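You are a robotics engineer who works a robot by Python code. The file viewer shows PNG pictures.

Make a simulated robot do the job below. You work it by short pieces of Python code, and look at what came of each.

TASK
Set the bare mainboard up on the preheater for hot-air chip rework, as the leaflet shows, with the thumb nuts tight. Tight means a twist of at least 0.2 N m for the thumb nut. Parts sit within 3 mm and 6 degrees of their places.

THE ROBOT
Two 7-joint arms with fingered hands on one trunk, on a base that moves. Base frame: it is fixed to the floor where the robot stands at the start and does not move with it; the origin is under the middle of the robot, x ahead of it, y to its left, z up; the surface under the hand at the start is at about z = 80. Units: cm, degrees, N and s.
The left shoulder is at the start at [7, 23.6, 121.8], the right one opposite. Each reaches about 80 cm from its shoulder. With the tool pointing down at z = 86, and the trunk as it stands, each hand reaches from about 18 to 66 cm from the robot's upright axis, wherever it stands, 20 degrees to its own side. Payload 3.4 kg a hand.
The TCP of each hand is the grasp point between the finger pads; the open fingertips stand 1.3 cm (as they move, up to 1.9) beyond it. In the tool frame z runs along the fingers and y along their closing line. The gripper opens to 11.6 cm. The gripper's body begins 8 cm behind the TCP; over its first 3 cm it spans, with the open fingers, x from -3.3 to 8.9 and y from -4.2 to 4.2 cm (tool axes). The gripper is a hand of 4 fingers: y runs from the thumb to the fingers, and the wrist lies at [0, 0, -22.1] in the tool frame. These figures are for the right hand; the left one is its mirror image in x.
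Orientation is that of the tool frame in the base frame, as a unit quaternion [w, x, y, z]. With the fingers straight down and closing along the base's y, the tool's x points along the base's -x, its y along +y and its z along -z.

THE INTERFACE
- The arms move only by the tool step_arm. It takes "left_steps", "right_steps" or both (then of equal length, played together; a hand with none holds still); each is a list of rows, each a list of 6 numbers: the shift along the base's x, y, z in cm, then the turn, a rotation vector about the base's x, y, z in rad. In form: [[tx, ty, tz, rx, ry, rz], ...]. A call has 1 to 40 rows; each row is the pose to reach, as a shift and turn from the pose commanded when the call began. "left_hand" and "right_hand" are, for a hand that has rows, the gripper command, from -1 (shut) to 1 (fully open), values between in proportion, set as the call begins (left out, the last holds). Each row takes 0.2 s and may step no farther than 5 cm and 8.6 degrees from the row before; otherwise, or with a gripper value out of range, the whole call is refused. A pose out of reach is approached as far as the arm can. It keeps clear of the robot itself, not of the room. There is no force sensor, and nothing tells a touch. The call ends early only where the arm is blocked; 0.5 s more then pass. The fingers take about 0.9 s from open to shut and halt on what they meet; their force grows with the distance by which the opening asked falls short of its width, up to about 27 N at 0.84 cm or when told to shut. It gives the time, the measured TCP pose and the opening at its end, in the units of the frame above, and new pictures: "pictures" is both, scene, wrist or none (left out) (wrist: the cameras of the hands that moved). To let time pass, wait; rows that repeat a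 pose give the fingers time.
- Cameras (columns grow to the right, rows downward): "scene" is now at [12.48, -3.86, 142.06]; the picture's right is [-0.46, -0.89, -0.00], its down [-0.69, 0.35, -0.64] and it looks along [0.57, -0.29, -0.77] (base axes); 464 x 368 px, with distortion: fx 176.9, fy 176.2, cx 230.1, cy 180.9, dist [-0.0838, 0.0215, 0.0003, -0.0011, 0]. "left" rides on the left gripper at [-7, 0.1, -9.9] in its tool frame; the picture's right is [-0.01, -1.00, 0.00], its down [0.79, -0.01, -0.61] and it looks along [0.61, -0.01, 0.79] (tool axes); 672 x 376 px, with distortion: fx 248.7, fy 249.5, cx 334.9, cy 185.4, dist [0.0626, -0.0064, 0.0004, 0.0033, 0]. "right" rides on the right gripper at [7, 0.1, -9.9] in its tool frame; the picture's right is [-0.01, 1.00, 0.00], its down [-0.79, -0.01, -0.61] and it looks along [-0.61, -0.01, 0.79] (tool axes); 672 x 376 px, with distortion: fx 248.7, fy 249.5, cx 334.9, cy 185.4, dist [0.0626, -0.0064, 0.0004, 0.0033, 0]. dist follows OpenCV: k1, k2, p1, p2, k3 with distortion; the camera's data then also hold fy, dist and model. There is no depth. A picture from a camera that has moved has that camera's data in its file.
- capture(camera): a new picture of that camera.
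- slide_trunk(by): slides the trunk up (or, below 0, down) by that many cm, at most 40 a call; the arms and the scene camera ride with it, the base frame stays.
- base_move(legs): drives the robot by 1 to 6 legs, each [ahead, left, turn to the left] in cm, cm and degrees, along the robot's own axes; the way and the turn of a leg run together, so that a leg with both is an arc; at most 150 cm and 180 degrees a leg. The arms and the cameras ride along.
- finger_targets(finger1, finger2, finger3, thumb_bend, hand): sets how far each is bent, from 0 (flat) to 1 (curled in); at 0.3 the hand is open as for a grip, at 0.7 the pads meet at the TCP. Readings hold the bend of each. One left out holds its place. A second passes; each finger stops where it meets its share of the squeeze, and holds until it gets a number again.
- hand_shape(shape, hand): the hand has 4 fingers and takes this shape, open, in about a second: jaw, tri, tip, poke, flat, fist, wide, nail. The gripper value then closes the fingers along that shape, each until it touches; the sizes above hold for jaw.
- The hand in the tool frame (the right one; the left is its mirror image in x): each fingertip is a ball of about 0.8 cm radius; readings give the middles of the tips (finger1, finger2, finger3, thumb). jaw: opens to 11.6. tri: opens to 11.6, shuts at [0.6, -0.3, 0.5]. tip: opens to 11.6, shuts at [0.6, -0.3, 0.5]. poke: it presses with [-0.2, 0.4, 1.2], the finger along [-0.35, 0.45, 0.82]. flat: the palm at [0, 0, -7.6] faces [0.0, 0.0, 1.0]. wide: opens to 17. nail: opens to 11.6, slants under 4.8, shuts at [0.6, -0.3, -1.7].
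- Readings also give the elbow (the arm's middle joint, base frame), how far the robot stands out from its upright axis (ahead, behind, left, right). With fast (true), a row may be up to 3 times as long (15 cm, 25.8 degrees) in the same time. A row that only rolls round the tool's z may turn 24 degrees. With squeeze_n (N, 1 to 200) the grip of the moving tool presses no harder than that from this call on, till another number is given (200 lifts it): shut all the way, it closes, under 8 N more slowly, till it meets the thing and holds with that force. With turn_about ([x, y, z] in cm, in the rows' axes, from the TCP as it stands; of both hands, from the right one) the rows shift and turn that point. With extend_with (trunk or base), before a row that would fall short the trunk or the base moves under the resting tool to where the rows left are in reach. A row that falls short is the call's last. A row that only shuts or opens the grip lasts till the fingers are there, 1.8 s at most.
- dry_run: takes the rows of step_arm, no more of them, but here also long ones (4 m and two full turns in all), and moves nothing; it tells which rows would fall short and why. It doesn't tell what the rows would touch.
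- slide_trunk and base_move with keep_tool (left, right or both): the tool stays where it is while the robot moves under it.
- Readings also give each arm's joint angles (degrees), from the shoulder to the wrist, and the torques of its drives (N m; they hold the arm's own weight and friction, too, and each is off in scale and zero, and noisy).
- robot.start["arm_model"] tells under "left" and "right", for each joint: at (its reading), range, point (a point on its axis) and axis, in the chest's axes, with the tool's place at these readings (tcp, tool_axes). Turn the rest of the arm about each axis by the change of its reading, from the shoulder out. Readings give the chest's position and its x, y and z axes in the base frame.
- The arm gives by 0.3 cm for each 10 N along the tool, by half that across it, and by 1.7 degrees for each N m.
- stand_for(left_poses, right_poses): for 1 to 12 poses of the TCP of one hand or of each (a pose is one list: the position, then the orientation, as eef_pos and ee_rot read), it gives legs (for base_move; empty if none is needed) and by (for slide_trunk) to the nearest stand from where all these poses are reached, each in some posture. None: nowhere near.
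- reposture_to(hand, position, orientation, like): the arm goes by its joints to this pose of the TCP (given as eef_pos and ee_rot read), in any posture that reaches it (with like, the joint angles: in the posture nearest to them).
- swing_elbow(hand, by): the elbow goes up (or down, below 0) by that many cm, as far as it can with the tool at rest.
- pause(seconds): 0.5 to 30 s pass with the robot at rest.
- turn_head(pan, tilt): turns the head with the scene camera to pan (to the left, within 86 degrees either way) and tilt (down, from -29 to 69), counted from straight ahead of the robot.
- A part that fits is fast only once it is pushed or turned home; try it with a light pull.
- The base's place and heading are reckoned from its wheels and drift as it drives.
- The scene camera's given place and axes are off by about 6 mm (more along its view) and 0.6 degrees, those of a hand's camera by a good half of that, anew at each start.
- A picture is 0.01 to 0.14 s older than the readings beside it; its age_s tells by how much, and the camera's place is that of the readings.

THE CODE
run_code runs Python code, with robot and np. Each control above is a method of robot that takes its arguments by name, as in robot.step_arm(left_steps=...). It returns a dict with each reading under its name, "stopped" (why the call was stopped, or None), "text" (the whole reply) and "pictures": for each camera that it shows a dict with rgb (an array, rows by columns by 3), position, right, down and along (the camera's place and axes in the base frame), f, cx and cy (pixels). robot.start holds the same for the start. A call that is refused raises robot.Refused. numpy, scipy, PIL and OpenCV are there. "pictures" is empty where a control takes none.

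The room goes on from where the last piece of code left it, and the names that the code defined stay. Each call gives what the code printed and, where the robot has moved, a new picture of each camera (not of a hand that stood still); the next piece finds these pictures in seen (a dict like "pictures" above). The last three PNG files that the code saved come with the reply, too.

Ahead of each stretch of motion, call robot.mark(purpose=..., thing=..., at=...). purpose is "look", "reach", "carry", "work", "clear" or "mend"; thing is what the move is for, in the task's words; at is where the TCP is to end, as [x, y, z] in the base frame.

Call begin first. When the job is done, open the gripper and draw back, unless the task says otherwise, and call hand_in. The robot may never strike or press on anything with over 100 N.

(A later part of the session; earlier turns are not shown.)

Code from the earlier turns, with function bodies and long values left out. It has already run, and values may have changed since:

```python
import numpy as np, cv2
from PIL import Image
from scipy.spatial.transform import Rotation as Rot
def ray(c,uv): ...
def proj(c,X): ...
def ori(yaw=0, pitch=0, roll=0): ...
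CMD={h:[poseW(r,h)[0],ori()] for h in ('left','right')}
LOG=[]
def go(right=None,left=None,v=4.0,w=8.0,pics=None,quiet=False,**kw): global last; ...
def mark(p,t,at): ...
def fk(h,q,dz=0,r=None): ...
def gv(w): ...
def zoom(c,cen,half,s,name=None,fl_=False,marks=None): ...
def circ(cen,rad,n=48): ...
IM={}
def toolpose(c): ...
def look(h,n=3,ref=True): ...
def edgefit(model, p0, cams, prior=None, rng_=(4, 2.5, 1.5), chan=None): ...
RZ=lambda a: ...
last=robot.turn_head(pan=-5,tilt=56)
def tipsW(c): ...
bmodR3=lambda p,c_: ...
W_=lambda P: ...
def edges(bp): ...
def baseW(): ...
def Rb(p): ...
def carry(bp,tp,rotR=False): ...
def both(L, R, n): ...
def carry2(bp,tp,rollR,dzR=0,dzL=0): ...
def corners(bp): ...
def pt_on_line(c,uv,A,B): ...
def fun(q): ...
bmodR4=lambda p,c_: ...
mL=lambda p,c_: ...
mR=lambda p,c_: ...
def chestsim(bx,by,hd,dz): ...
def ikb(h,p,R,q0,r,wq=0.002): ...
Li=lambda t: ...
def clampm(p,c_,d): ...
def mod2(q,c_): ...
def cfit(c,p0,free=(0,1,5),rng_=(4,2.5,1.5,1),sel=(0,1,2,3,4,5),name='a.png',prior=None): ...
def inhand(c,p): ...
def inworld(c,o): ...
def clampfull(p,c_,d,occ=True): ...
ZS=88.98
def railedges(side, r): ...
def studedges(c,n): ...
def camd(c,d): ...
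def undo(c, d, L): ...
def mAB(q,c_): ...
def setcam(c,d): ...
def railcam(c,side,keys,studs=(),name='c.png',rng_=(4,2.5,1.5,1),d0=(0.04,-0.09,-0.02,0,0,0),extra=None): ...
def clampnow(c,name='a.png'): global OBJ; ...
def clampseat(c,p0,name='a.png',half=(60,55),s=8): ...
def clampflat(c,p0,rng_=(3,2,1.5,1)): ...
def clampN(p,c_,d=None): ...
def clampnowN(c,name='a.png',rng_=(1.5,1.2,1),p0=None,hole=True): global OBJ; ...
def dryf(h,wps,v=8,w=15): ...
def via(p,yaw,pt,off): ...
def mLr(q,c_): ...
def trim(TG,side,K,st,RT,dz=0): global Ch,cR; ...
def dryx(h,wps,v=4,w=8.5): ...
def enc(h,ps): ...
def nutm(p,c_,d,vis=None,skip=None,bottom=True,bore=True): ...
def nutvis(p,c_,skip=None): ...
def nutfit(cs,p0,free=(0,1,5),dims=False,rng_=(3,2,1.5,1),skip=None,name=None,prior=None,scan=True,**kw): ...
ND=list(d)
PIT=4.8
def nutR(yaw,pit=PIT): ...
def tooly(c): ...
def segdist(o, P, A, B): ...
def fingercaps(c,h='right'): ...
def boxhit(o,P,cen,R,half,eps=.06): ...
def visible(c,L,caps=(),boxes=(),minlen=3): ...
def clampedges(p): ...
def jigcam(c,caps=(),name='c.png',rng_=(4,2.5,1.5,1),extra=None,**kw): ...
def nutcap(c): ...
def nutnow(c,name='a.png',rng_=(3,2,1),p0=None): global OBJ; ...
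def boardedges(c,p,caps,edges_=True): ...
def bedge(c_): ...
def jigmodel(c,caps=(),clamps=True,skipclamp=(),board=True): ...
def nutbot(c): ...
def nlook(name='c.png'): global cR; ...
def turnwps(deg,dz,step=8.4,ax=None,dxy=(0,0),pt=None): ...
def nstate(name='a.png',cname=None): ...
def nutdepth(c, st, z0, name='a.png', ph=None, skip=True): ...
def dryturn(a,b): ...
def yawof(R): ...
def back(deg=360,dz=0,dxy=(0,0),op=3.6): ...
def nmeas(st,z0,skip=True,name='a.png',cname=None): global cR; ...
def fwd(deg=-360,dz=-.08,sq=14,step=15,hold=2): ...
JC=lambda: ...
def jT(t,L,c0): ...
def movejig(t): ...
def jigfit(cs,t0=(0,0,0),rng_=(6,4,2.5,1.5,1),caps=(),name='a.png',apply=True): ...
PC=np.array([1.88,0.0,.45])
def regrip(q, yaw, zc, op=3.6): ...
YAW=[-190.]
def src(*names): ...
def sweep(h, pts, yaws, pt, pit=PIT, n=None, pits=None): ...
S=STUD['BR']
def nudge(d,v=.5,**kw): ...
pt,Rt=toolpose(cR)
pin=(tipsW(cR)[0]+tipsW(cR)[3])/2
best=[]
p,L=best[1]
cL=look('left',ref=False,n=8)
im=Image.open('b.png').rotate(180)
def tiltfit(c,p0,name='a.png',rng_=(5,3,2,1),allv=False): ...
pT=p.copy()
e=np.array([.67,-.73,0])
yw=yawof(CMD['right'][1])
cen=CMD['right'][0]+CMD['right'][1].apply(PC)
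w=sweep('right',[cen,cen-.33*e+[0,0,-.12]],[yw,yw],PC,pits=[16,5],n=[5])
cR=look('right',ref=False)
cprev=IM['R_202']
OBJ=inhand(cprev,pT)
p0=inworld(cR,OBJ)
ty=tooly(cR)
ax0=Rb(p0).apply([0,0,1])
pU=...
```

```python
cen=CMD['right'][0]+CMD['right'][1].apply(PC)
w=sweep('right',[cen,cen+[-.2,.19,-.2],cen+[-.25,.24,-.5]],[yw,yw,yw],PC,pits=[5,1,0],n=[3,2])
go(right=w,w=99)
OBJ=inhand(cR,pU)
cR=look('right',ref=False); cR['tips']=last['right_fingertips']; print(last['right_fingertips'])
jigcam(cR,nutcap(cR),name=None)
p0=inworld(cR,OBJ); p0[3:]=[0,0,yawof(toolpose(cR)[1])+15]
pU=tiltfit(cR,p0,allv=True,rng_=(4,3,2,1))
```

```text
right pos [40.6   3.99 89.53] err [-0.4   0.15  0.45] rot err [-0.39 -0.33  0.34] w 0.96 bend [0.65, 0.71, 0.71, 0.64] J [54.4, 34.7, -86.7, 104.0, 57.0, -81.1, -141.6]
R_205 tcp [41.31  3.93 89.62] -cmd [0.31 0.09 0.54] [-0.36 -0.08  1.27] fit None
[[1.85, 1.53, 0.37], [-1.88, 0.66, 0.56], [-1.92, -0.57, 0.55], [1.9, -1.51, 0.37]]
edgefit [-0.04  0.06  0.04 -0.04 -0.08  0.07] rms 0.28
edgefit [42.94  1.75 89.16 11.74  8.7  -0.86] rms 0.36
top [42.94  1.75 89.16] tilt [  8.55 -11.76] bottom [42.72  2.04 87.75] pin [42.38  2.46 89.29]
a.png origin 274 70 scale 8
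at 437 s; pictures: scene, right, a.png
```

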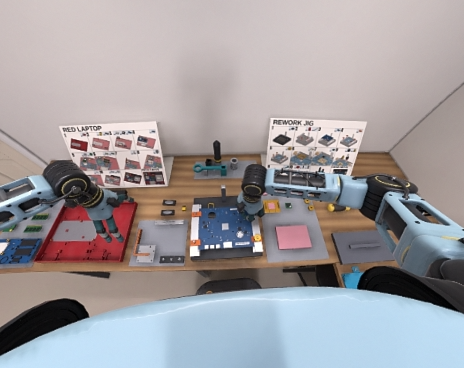

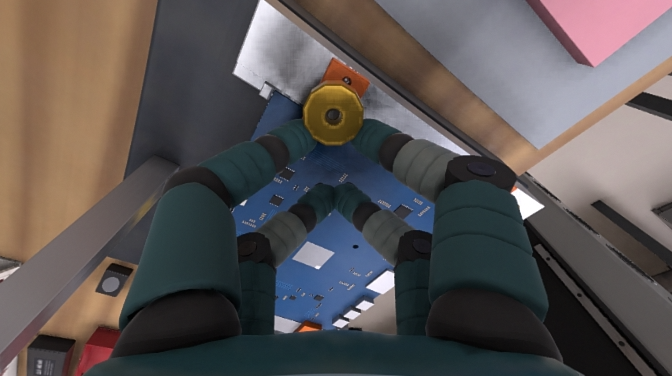

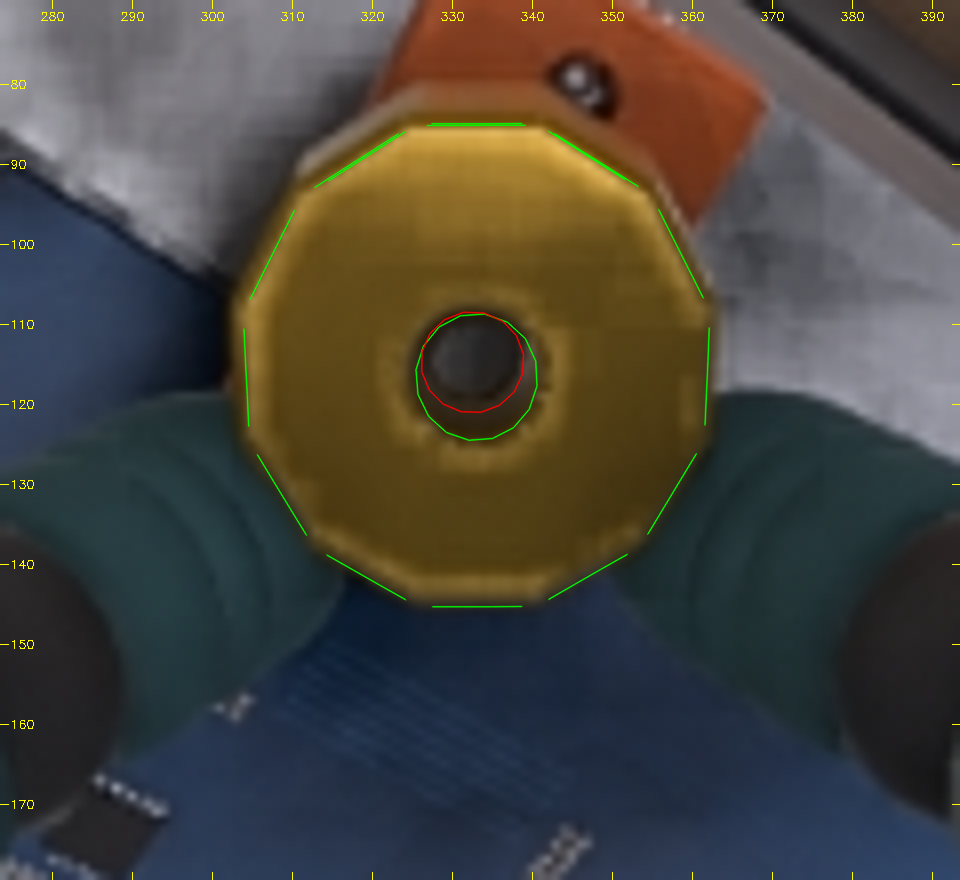

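```python
q=nmeas('BR',89.38,skip=False)
OBJ=(PC,OBJ[1])
def spin(cen,y0,y1,dz=0,step=24,pit0=PIT,pit1=PIT,dxy=(0,0),nfix=None):
    # about the tool point PC at commanded place cen; shift dxy and the change of pitch are done in the first nfix rows
    n=int(np.ceil(abs(y1-y0)/step)); nf=nfix or n; out=[]
    for i in range(1,n+1):
        f=i/n; g=min(1,i/nf); R=ori(y0+(y1-y0)*f,pit0+(pit1-pit0)*g)
        out.append((np.array(cen)+[dxy[0]*g,dxy[1]*g,dz*f]-R.apply(PC),R,99))
    return out
def ccen(): return CMD['right'][0]+CMD['right'][1].apply(PC)
cen=ccen()
for a,b in ((155,-205),(165,-195),(150,-200),(155,-190),(160,-185)):
    w=spin(cen,125,a,pit0=0,step=15)+spin(cen,a,b,step=20)
    t=robot.dry_run(right_steps=enc('right',[x[:2] for x in w])); print(a,b,len(w),t['text'].split('\n')[0][:200])
```

```text
R_206 tcp [41.31  3.93 89.62] -cmd [0.31 0.09 0.54] [-0.36 -0.08  1.27] fit None
edgefit [-0.04  0.06  0.04 -0.03 -0.07  0.06] rms 0.29
nut [43.    1.66 89.51] phase 22.3 tip-top -0.262 -> top 89.242 rms 0.4
a.png origin 288 70 scale 10
pinch [42.38  2.46 89.29] flat-vs-hand 1.0 T [-0.05, -0.13, 0.05] J7 -141.6 t 436.9
155 -205 20 every row is in reach
165 -195 21 right hand would fall short: row 3 (row 3: joint 7 at its end (1 is at the shoulder); short by 0.1 cm and 5.0 degrees; another posture of the arm reaches the last pose; with extend_with the robot look
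150 -200 20 every row is in reach
155 -190 20 every row is in reach
160 -185 21 every row is in reach
at 437 s; pictures: scene, a.png
```

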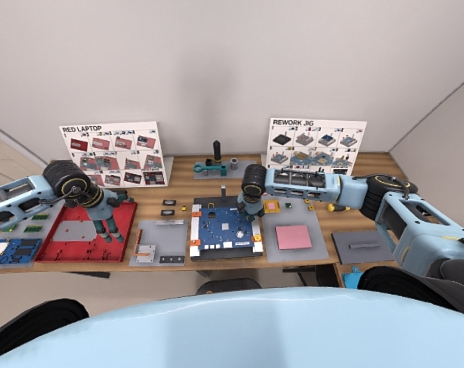

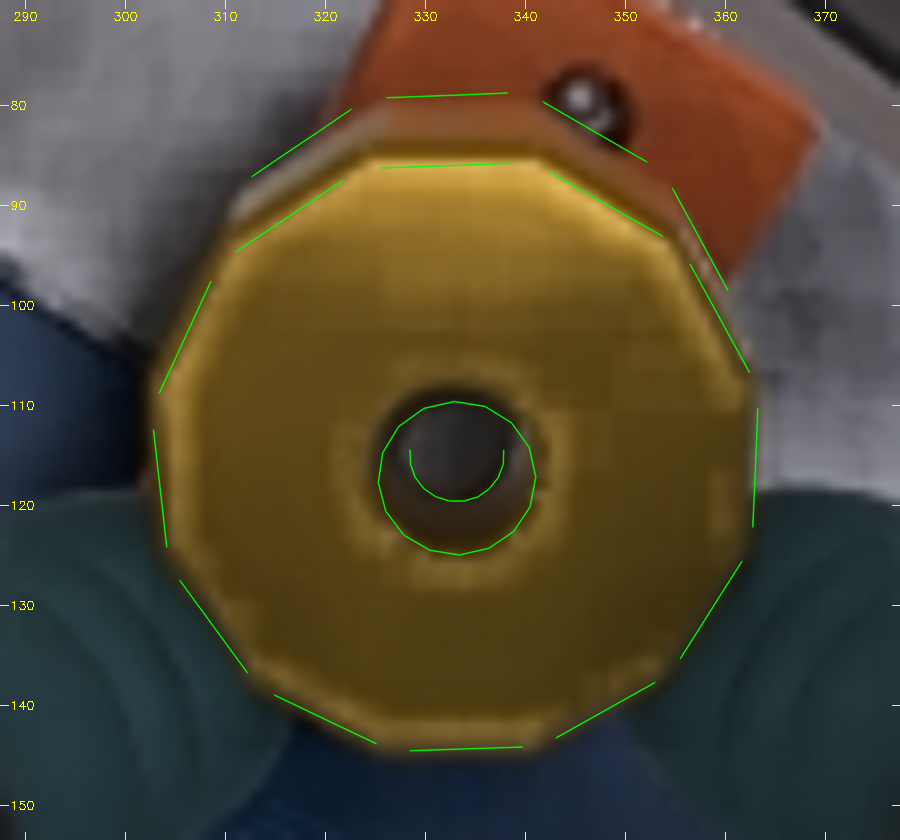

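```python
mark('work','thumb nut',np.r_[S,88.9])
def pcw(c): 
    pt,Rt=toolpose(c); return pt+Rt.apply(PC)
d=np.r_[S,88.95]-pcw(cR); print(d)
w=[(*CMD['right'],99)]*2+spin(ccen(),125,155.5,dz=d[2],step=8,pit0=0,dxy=d[:2])
go(right=w,w=99,right_hand=gv(3.6),squeeze_n=200); YAW[0]=155.5
q=nmeas('BR',89.34,skip=False)
```

```text
[ 0.57 -0.71 -0.26]
right pos [40.72  2.46 89.63] err [-0.26  0.11  0.65] rot err [-0.25 -0.21  0.47] w 3.68 bend [0.58, 0.57, 0.58, 0.57] J [73.1, 36.4, -107.2, 103.0, 73.9, -66.6, -172.4]
R_207 tcp [41.29  2.38 89.63] -cmd [0.32 0.02 0.65] [-0.1  -0.28  1.34] fit None
edgefit [-0.    0.01  0.01 -0.06 -0.2   0.18] rms 0.37
nut [42.97  1.72 89.37] phase 21.7 tip-top -0.362 -> top 89.342 rms 0.31
a.png origin 287 95 scale 10
pinch [43.03  1.62 89.01] flat-vs-hand -0.4 T [0.07, 0.01, 0.0] J7 -172.4 t 439.6
at 440 s; pictures: scene, right, a.png
```

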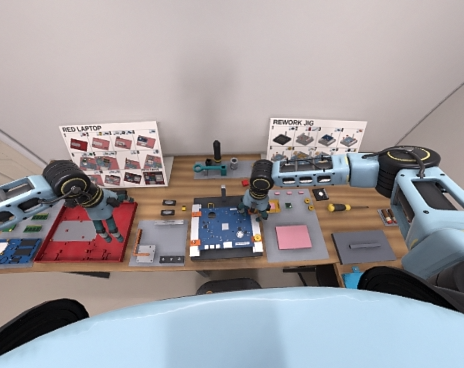

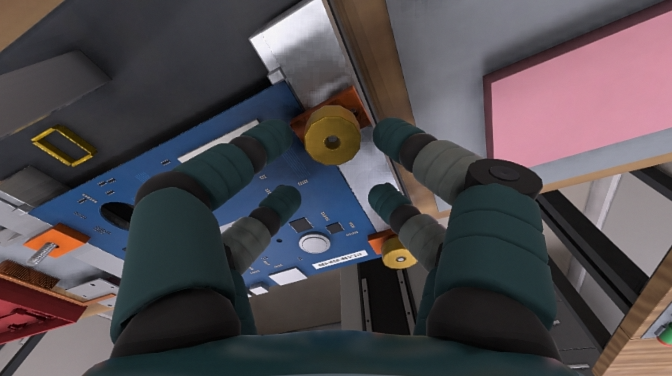

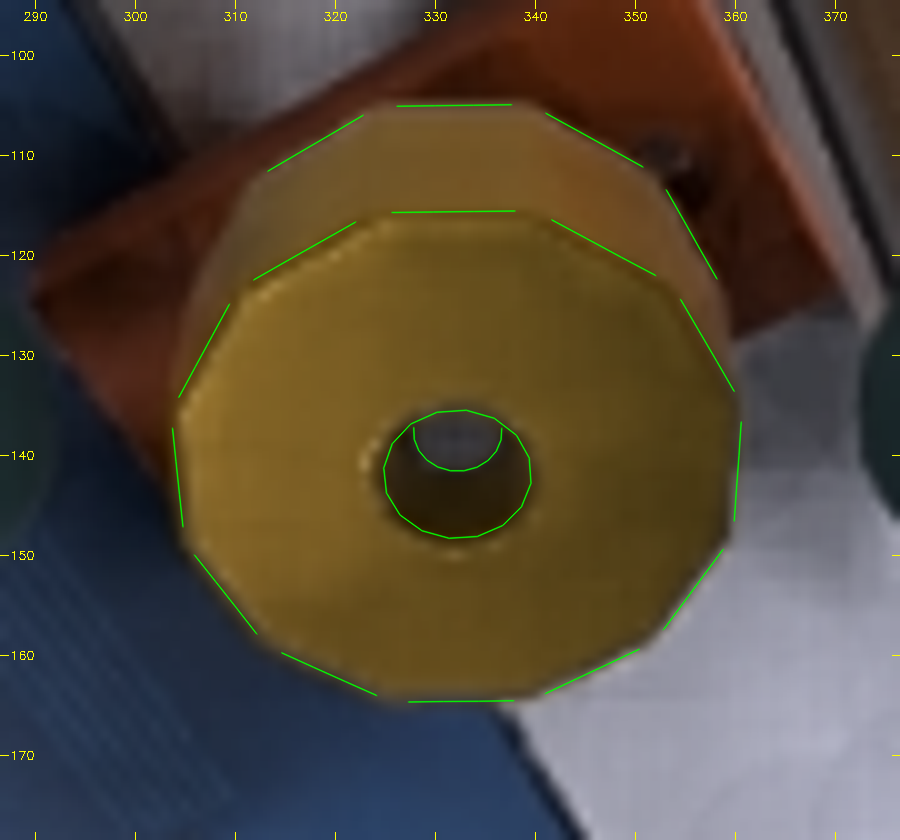

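```python
def stroke(y1,dz,dxy=(0,0),sq=14,step=15,hold=2,pre=0):
    cen=ccen()+[dxy[0],dxy[1],pre]; R=CMD['right'][1]
    w=[(cen-R.apply(PC),R,99)]*hold+spin(cen,YAW[0],y1,dz=dz,step=step)
    r=go(right=w,w=99,right_hand=-1,squeeze_n=sq,fast=step>8.5); YAW[0]=y1; return r
def rewind(y1,dz=0,dxy=(0,0),op=3.6):
    w=[(*CMD['right'],99)]+spin(ccen(),YAW[0],y1,dz=dz,step=24,dxy=dxy)
    r=go(right=w,w=99,right_hand=gv(op),squeeze_n=200,fast=True); YAW[0]=y1; return r
stroke(-182,-.15,dxy=(-.04,.08))
q=nmeas('BR',89.25); print(last['right_fingertips'])
```

```text
right pos [40.55  1.83 89.27] err [-0.22  0.09  0.44] rot err [ 0.02 -0.08  0.42] w 1.37 bend [0.64, 0.72, 0.71, 0.63] J [33.5, 32.3, -60.7, 102.3, 48.4, -94.1, 151.0]
R_208 tcp [41.18  1.81 89.31] -cmd [0.41 0.08 0.49] [-0.1  -0.09  1.34] fit None
edgefit [-0.04 -0.05  0.01  0.11 -0.06 -0.02] rms 0.32
nut [42.98  1.77 89.28] phase 30.0 tip-top -0.267 -> top 89.247 rms 0.23
a.png origin 289 97 scale 10
pinch [43.04  1.76 88.75] flat-vs-hand -14.4 T [0.72, -0.04, 0.03] J7 151.0 t 445.8
[[1.97, 1.79, 0.42], [-1.97, 0.48, 0.37], [-1.9, -0.56, 0.39], [1.87, -1.78, 0.41]]
at 446 s; pictures: scene, right, a.png
```

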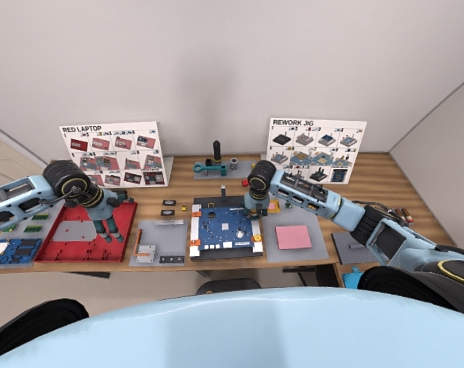

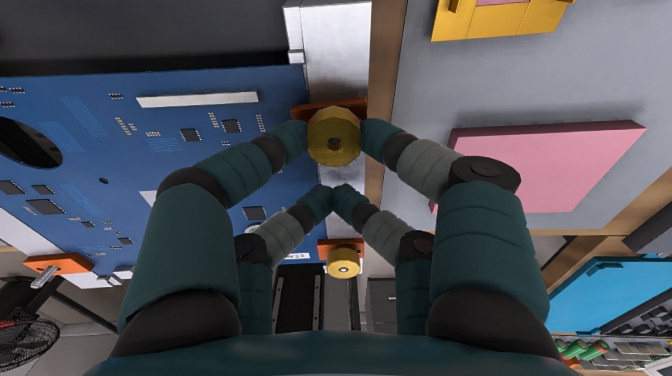

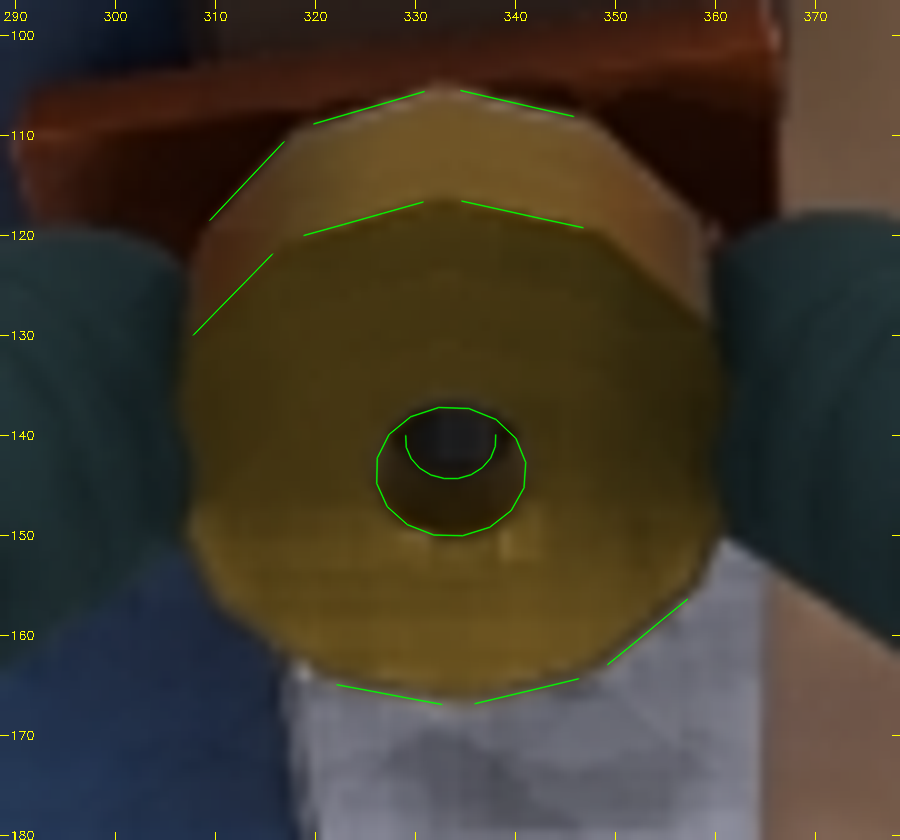

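```python
rewind(140,dz=.0,dxy=(-.03,0)); stroke(-190,-.06,hold=3)
q=nmeas('BR',89.15,name=None)
rewind(140); stroke(-190,-.08,hold=3)
q=nmeas('BR',89.06); print(last['right_fingertips'])
```

```text
right pos [40.97  3.08 89.35] err [-0.2   0.22  0.52] rot err [-0.38 -0.39  0.38] w 3.63 bend [0.58, 0.58, 0.58, 0.57] J [72.0, 35.9, -106.2, 102.5, 72.6, -66.1, -156.4]
right pos [40.5   2.07 89.29] err [-0.27  0.08  0.52] rot err [-0.21 -0.38  0.45] w 1.28 bend [0.64, 0.71, 0.71, 0.63] J [32.7, 32.0, -59.8, 102.4, 47.8, -94.1, 158.6]
R_209 tcp [41.06  2.06 89.37] -cmd [0.29 0.07 0.6 ] [-0.09 -0.37  1.42] fit None
edgefit [ 0.01 -0.05 -0.12  0.04  0.04 -0.1 ] rms 0.28
nut [42.96  1.75 89.18] phase 21.0 tip-top -0.193 -> top 89.173 rms 0.27
pinch [42.84  1.66 88.7 ] flat-vs-hand 14.7 T [-0.22, 0.01, 0.08] J7 158.6 t 456.5
right pos [40.79  2.73 89.18] err [-0.38 -0.13  0.41] rot err [-0.2  -0.2   0.64] w 3.66 bend [0.57, 0.58, 0.58, 0.57] J [72.1, 36.1, -106.5, 102.4, 73.0, -65.8, -157.2]
right pos [40.59  2.08 89.19] err [-0.18  0.08  0.5 ] rot err [-0.2  -0.26  0.56] w 1.3 bend [0.64, 0.71, 0.71, 0.63] J [33.0, 32.1, -60.2, 102.0, 48.2, -93.7, 158.5]
R_210 tcp [41.19  1.94 89.09] -cmd [ 0.42 -0.06  0.4 ] [-0.05 -0.17  1.45] fit None
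edgefit [ 0.02  0.05 -0.01  0.04  0.02  0.06] rms 0.3
nut [42.99  1.75 89.1 ] phase 10.5 tip-top -0.095 -> top 89.075 rms 0.21
a.png origin 288 98 scale 10
pinch [43.03  1.74 88.55] flat-vs-hand 4.0 T [0.14, 0.17, 0.05] J7 158.5 t 466.9
[[1.91, 1.72, 0.39], [-1.97, 0.5, 0.47], [-1.9, -0.58, 0.45], [1.86, -1.77, 0.38]]
at 467 s; pictures: scene, right, a.png
```

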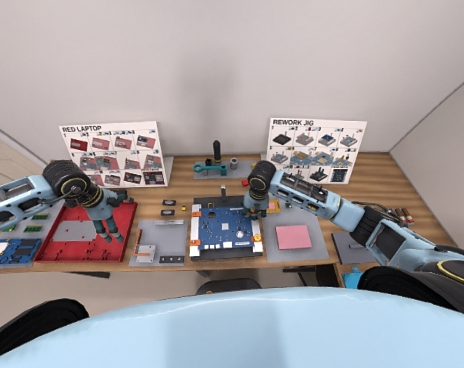

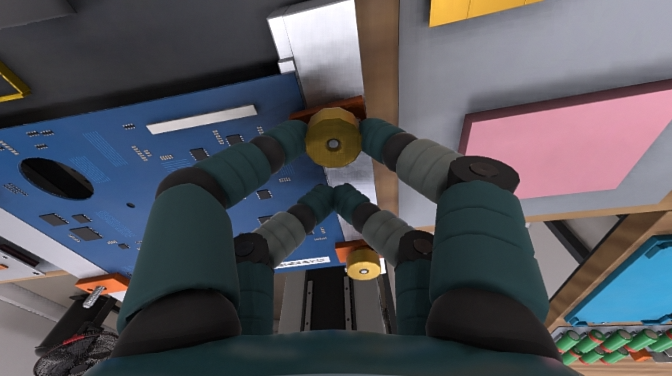

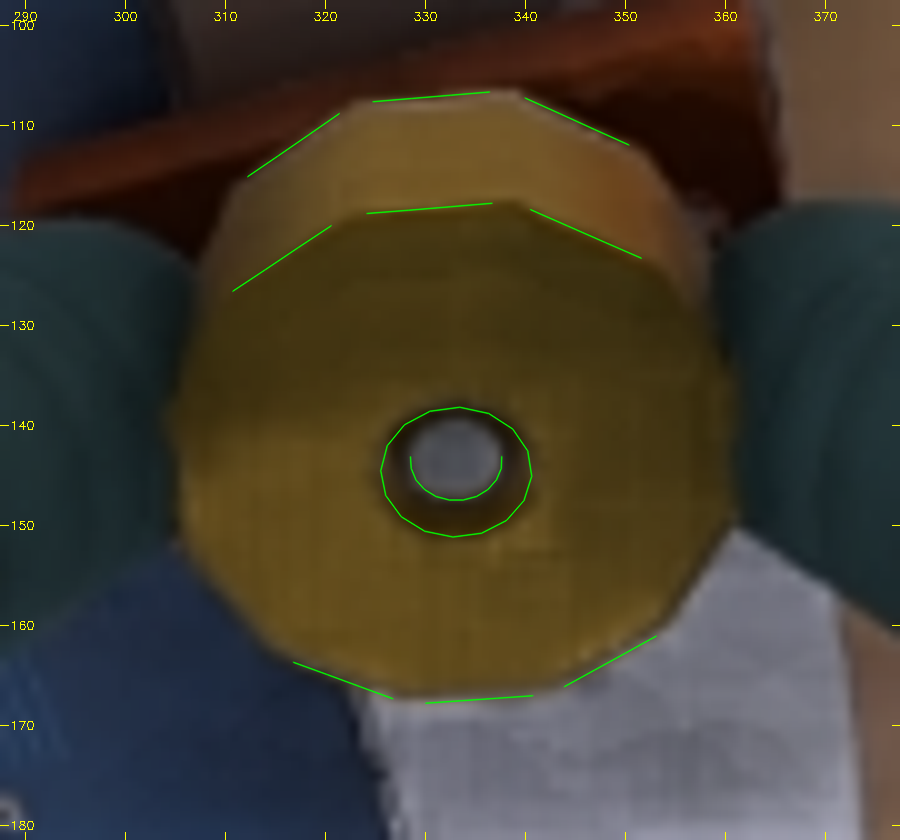

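```python
rewind(140,dz=.05); stroke(-190,-.05,hold=3)
q=nmeas('BR',88.98); print(last['right_fingertips'])
```

```text
right pos [40.78  2.94 89.11] err [-0.39  0.08  0.37] rot err [-0.29 -0.06  0.39] w 3.68 bend [0.58, 0.58, 0.58, 0.57] J [72.4, 35.8, -106.9, 102.2, 73.2, -65.7, -156.7]
right pos [40.46  2.13 89.12] err [-0.31  0.13  0.43] rot err [ 0.02 -0.04  0.44] w 1.33 bend [0.64, 0.72, 0.71, 0.62] J [33.4, 32.5, -60.9, 102.0, 48.6, -93.0, 158.7]
R_211 tcp [41.08  1.94 89.08] -cmd [ 0.3  -0.05  0.4 ] [-0.01 -0.17  1.49] fit None
edgefit [ 0.09 -0.02  0.    0.08  0.02 -0.01] rms 0.29
nut [43.    1.75 89.02] phase 20.8 tip-top -0.015 -> top 88.995 rms 0.2
a.png origin 287 96 scale 10
pinch [42.97  1.64 88.54] flat-vs-hand 14.3 T [0.12, 0.28, 0.07] J7 158.7 t 478.6
[[1.94, 1.76, 0.46], [-1.87, 0.43, 0.41], [-1.95, -0.61, 0.39], [1.8, -1.72, 0.34]]
at 479 s; pictures: scene, a.png
```

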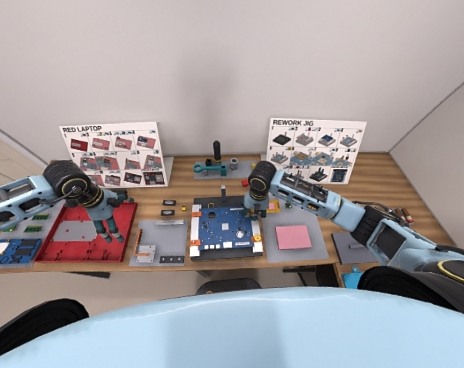

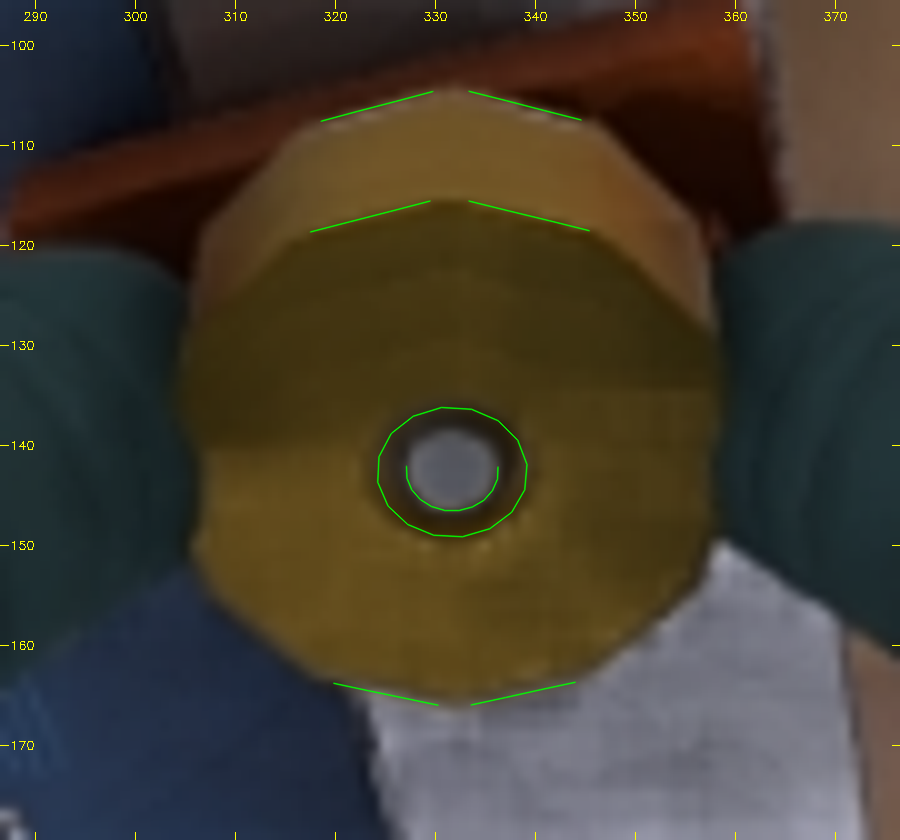

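```python
def flatyaw(q,near):
    off=(yawof(toolpose(cR)[1])-YAW[0]+180)%360-180
    return near+((q[3]+15-off-near)+15)%30-15
def tstep(deg,dz=0,dxy=(0,0),hold=0):
    cen=ccen(); R=CMD['right'][1]
    w=[(*CMD['right'],99)]*hold+spin(cen,YAW[0],YAW[0]+deg,dz=dz,step=8.4,dxy=dxy)
    go(right=w,w=99,right_hand=-1,squeeze_n=200,quiet=True); YAW[0]+=deg
    T=last['right_joint torques'][6]; tp=np.array(last['right_fingertips'])
    print('yaw',round(YAW[0]),'T7',T,'tips',tp[0],tp[3],'J7',last['right_joint angles'][6]); return T
yf=flatyaw(q,110); print(yf)
rewind(yf,dz=.05)
q=nmeas('BR',88.99,skip=False)
```

```text
124.2792950097249
right pos [41.2   3.35 89.11] err [-0.35  0.16  0.37] rot err [-0.4  -0.26  0.49] w 3.44 bend [0.57, 0.57, 0.58, 0.58] J [70.8, 36.1, -105.0, 102.4, 71.3, -65.9, -140.9]
R_212 tcp [41.73  3.45 89.12] -cmd [0.18 0.26 0.38] [-0.47 -0.25  1.48] fit None
edgefit [ 0.08 -0.18  0.08  0.04 -0.01 -0.08] rms 0.26
nut [43.01  1.69 89.03] phase 21.1 tip-top 0.003 -> top 88.977 rms 0.24
a.png origin 288 92 scale 10
pinch [42.89  1.79 88.55] flat-vs-hand 0.5 T [0.07, -0.02, 0.02] J7 -140.9 t 483.0
at 483 s; pictures: scene, right, a.png
```

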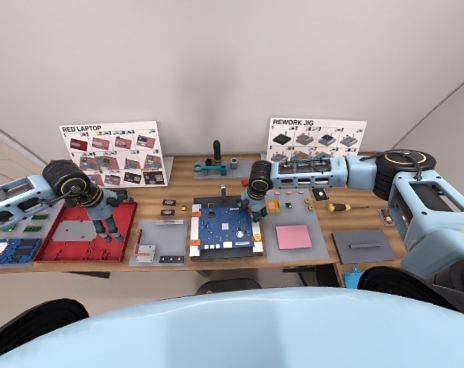

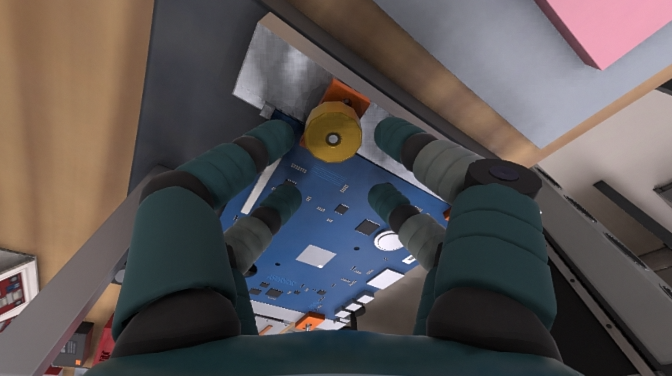

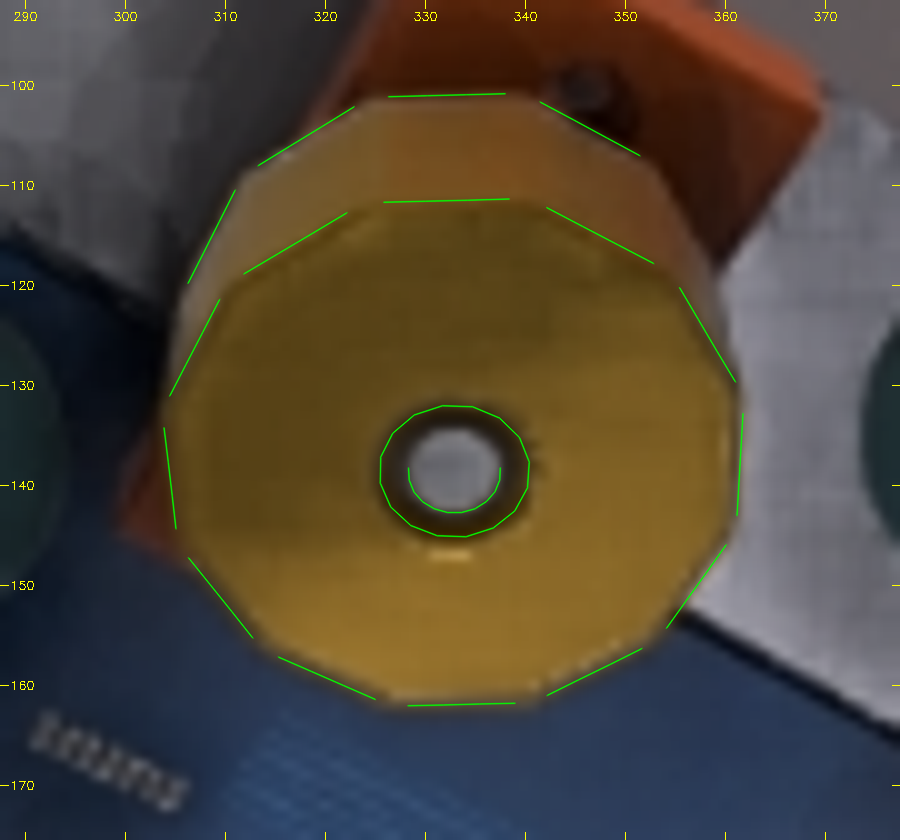

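```python
T=tstep(-50,dxy=(.08,-.06),hold=3)
for i in range(6):
    if T>.17: break
    T=tstep(-25)
q=nmeas('BR',88.95)
```

```text
yaw 74 T7 0.11 tips [1.94 1.79 0.44] [ 1.96 -1.53  0.39] J7 -91.5
yaw 49 T7 0.14 tips [1.94 1.79 0.44] [ 1.96 -1.53  0.39] J7 -66.2
yaw 24 T7 0.1 tips [1.94 1.79 0.44] [ 1.96 -1.53  0.39] J7 -41.8
yaw -1 T7 0.12 tips [1.94 1.79 0.44] [ 1.96 -1.53  0.39] J7 -17.9
yaw -26 T7 0.14 tips [1.94 1.79 0.44] [ 1.83 -1.49  0.49] J7 5.6
yaw -51 T7 0.18 tips [1.94 1.79 0.44] [ 1.83 -1.49  0.49] J7 29.4
R_213 tcp [44.16  0.15 89.15] -cmd [ 0.34 -0.04  0.41] [-0.04  0.06  1.61] fit None
edgefit [ 0.08  0.04 -0.05  0.07  0.01 -0.  ] rms 0.21
nut [42.92  1.77 89.01] phase 22.6 tip-top 0.037 -> top 88.943 rms 0.21
a.png origin 289 92 scale 10
pinch [43.15  1.69 88.47] flat-vs-hand -3.3 T [-0.08, 0.82, 0.18] J7 29.4 t 491.8
at 492 s; pictures: scene, right, a.png
```

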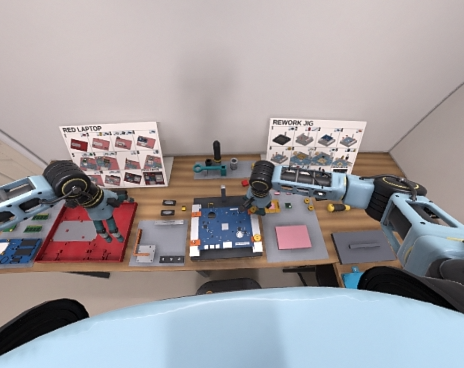

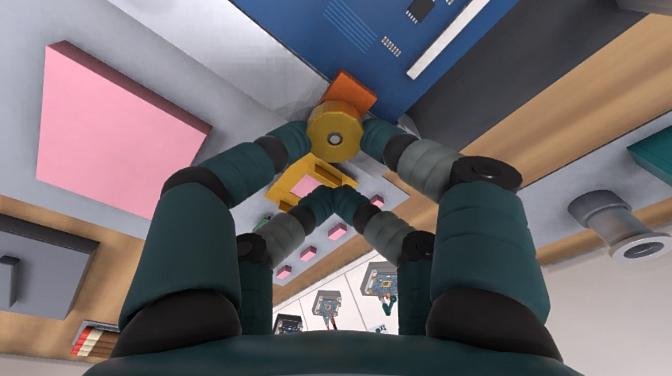

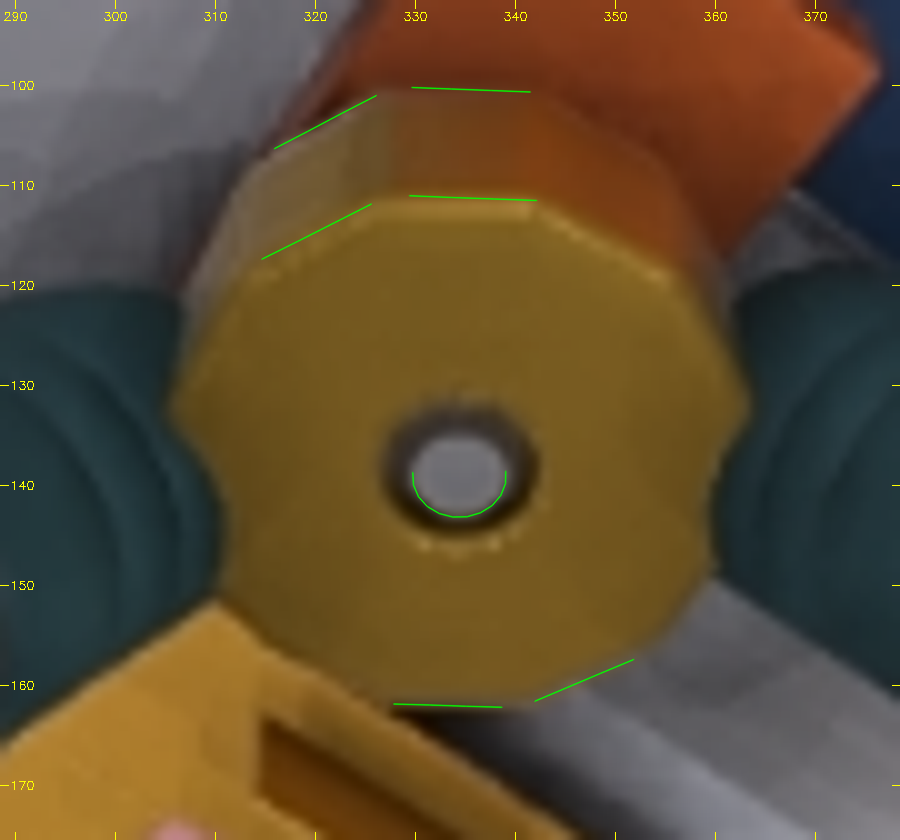

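```python
T=tstep(-15,dxy=(-.1,.04),dz=.04); print(last['right_joint torques'])
for i in range(5):
    if T>=.38: break
    T=tstep(-15); print(last['right_joint torques'])
    tp=np.array(last['right_fingertips'])
    if tp[0,1]-tp[3,1]<3.05: break
q=nmeas('BR',88.94)
```

```text
yaw -66 T7 0.19 tips [1.94 1.79 0.44] [ 1.83 -1.49  0.49] J7 43.5
[12.09, -1.77, 6.75, 3.88, 0.14, 0.63, 0.19]
yaw -81 T7 0.18 tips [1.94 1.79 0.44] [ 1.83 -1.49  0.49] J7 57.1
[12.26, -1.92, 6.75, 4.59, 0.28, 0.84, 0.18]
yaw -96 T7 0.18 tips [1.94 1.79 0.44] [ 1.83 -1.49  0.49] J7 71.8
[12.07, -1.64, 6.98, 4.6, 0.35, 1.01, 0.18]
yaw -111 T7 0.22 tips [1.94 1.79 0.44] [ 1.72 -1.45  0.5 ] J7 85.5
[12.87, -2.03, 7.04, 4.26, -0.01, 0.9, 0.22]
yaw -126 T7 0.18 tips [1.96 1.58 0.36] [ 1.72 -1.45  0.5 ] J7 99.5
[14.45, -4.07, 8.69, 5.66, -0.48, 3.01, 0.18]
R_214 tcp [41.4  -0.16 89.05] -cmd [-0.09 -0.32  0.27] [0.17 0.1  1.38] fit None
edgefit [ 0.12 -0.08 -0.08 -0.01 -0.01  0.04] rms 0.28
nut [42.84  1.7  88.81] phase 1.4 tip-top 0.043 -> top 88.937 rms 0.28
a.png origin 289 85 scale 10
pinch [42.58  1.21 88.39] flat-vs-hand -9.3 T [-0.48, 3.01, 0.18] J7 99.5 t 496.8
at 497 s; pictures: scene, right, a.png
```

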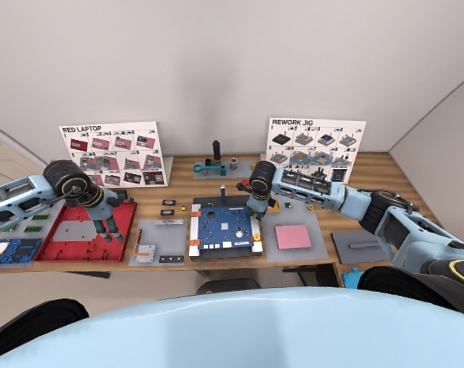

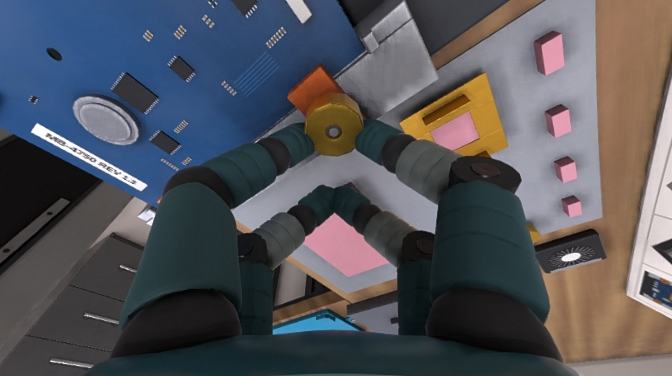

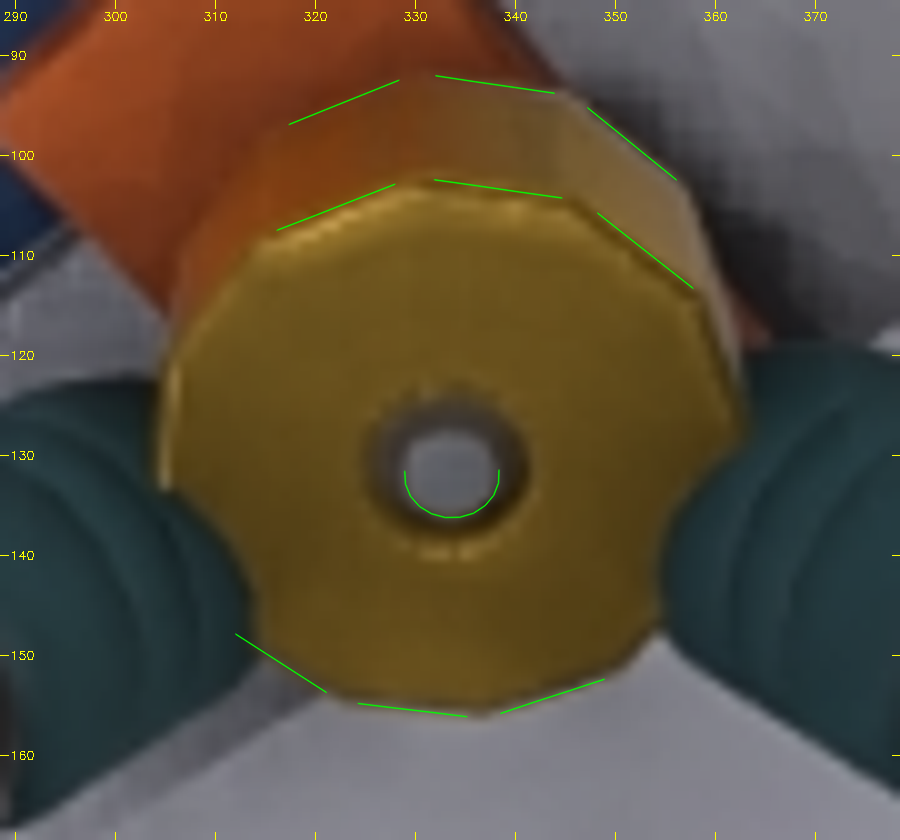

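```python
def wM(r=None):
    r=r or last; q=np.array(r['right_joint angles']); t=np.array(r['right_joint torques'])
    R0=Rot.from_matrix(fk('right',q,0)[1]); A=[]
    for j in (4,5,6):
        qq=q.copy(); qq[j]+=.5; A.append((Rot.from_matrix(fk('right',qq,0)[1])*R0.inv()).as_rotvec()/np.radians(.5))
    return np.linalg.solve(np.array(A),t[4:])
for r_,c_ in LOG[-45:]:
    print(round(r_['clock'],1),round(yawof(c_['right'][1])),r_['right_gripper_width'],r_['right_joint torques'][4:],wM(r_))
rewind(-66,dz=.08,dxy=(.05,.05))
q=nmeas('BR',88.94,skip=False,cname='c.png'); print(wM())
```

```text
384.0 170 1.5 [-0.09, -0.24, 0.09] [-0.26  0.03 -0.07]
388.4 170 3.73 [0.08, 0.04, 0.01] [ 0.03  0.09 -0.01]
394.9 170 1.3 [-0.13, 0.59, 0.0] [ 0.49 -0.36 -0.04]
399.7 170 3.58 [-0.04, 0.1, 0.07] [ 0.11 -0.07 -0.08]
406.1 170 0.71 [-3.55, 1.93, 0.01] [ 0.35 -4.06 -0.08]
407.5 170 4.19 [-0.03, -0.01, 0.05] [-0.02 -0.02 -0.05]
409.5 -107 3.56 [0.04, -0.06, 0.05] [-0.05  0.05 -0.05]
409.9 -107 3.56 [0.06, -0.1, 0.02] [-0.08  0.08 -0.02]
411.4 -107 1.47 [0.12, -0.01, 0.02] [ 0.02  0.12 -0.03]
412.3 -113 1.43 [0.16, 0.1, 0.12] [ 0.14  0.13 -0.13]
413.0 -119 1.43 [0.54, -0.26, 0.18] [-0.11  0.6  -0.22]
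414.5 -125 1.44 [0.29, -0.36, 0.23] [-0.27  0.39 -0.24]
415.4 -137 1.44 [0.04, -0.02, 0.28] [-0.01  0.06 -0.28]
416.5 -149 1.41 [-0.11, 0.57, 0.29] [ 0.5  -0.26 -0.31]
417.5 -163 1.4 [-0.32, 0.2, 0.38] [ 0.07 -0.33 -0.38]
419.5 -177 1.4 [0.08, 0.5, 0.43] [ 0.49 -0.06 -0.47]
421.4 -177 3.7 [0.1, -0.04, 0.05] [-0.    0.12 -0.05]
425.4 47 3.42 [-0.12, 0.11, 0.06] [-0.09 -0.17 -0.07]
426.8 44 3.42 [-0.03, 0.27, 0.05] [ 0.03 -0.27 -0.1 ]
428.0 44 1.75 [0.08, 0.24, 0.03] [ 0.17 -0.18 -0.03]
431.6 125 1.32 [0.27, 0.06, 0.0] [0.2  0.21 0.02]
432.6 125 1.32 [0.11, 0.21, 0.05] [ 0.22 -0.01 -0.09]
433.8 125 1.22 [-0.11, 0.11, 0.04] [ 0.02 -0.15 -0.08]
435.3 125 1.1 [0.01, 0.12, 0.05] [ 0.11 -0.04 -0.06]
436.9 125 0.96 [-0.05, -0.13, 0.05] [-0.14 -0.02 -0.05]
439.6 156 3.68 [0.07, 0.01, 0.0] [0.03 0.07 0.  ]
445.8 178 1.37 [0.72, -0.04, 0.03] [ 0.33  0.64 -0.05]
450.2 140 3.63 [0.08, -0.02, 0.0] [0.01 0.09 0.  ]
456.5 170 1.28 [-0.22, 0.01, 0.08] [-0.11 -0.19 -0.07]
460.8 140 3.66 [0.05, -0.02, 0.01] [-0.01  0.05 -0.01]
466.9 170 1.3 [0.14, 0.17, 0.05] [ 0.22  0.04 -0.07]
472.4 140 3.68 [0.02, 0.02, 0.01] [ 0.02  0.01 -0.01]
478.6 170 1.33 [0.12, 0.28, 0.07] [ 0.3  -0.04 -0.09]
483.0 124 3.44 [0.07, -0.02, 0.02] [-0.    0.07 -0.02]
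486.0 74 1.32 [0.6, -0.84, 0.11] [-0.63  0.83 -0.06]
487.0 49 1.32 [1.1, -0.47, 0.14] [-0.12  1.22 -0.07]
488.2 24 1.32 [1.36, 0.1, 0.1] [ 0.51  1.31 -0.02]
489.3 -1 1.32 [0.91, 0.51, 0.12] [ 0.77  0.71 -0.06]
490.5 -26 1.29 [0.31, 0.58, 0.14] [ 0.65  0.07 -0.09]
491.8 -51 1.27 [-0.08, 0.82, 0.18] [ 0.74 -0.4  -0.12]
492.8 -66 1.27 [0.14, 0.63, 0.19] [ 0.64 -0.14 -0.16]
493.9 -81 1.27 [0.28, 0.84, 0.18] [ 0.88 -0.09 -0.16]
494.9 -96 1.26 [0.35, 1.01, 0.18] [ 1.06 -0.1  -0.18]
495.9 -111 1.27 [-0.01, 0.9, 0.22] [ 0.81 -0.4  -0.21]
496.8 -126 1.23 [-0.48, 3.01, 0.18] [ 2.49 -1.75 -0.18]
right pos [43.3   0.12 89.38] err [-0.06  0.09  0.52] rot err [0.27 0.42 0.71] w 3.73 bend [0.58, 0.58, 0.58, 0.57] J [51.5, 37.2, -82.0, 101.9, 53.6, -84.1, 43.4]
R_215 tcp [43.8   0.03 89.29] -cmd [0.44 0.   0.43] [0.25 0.31 1.63] fit None
edgefit [ 0.07  0.16 -0.04  0.04 -0.01  0.14] rms 0.28
c.png origin 0 0 scale 2
nut [42.97  1.75 88.92] phase 2.0 tip-top 0.035 -> top 88.945 rms 0.2
a.png origin 285 94 scale 10
pinch [43.11  1.85 88.69] flat-vs-hand -8.8 T [-0.01, -0.04, 0.06] J7 43.4 t 498.9
[-0.04 -0.   -0.06]
at 499 s; pictures: scene, right, c.png, a.png
```

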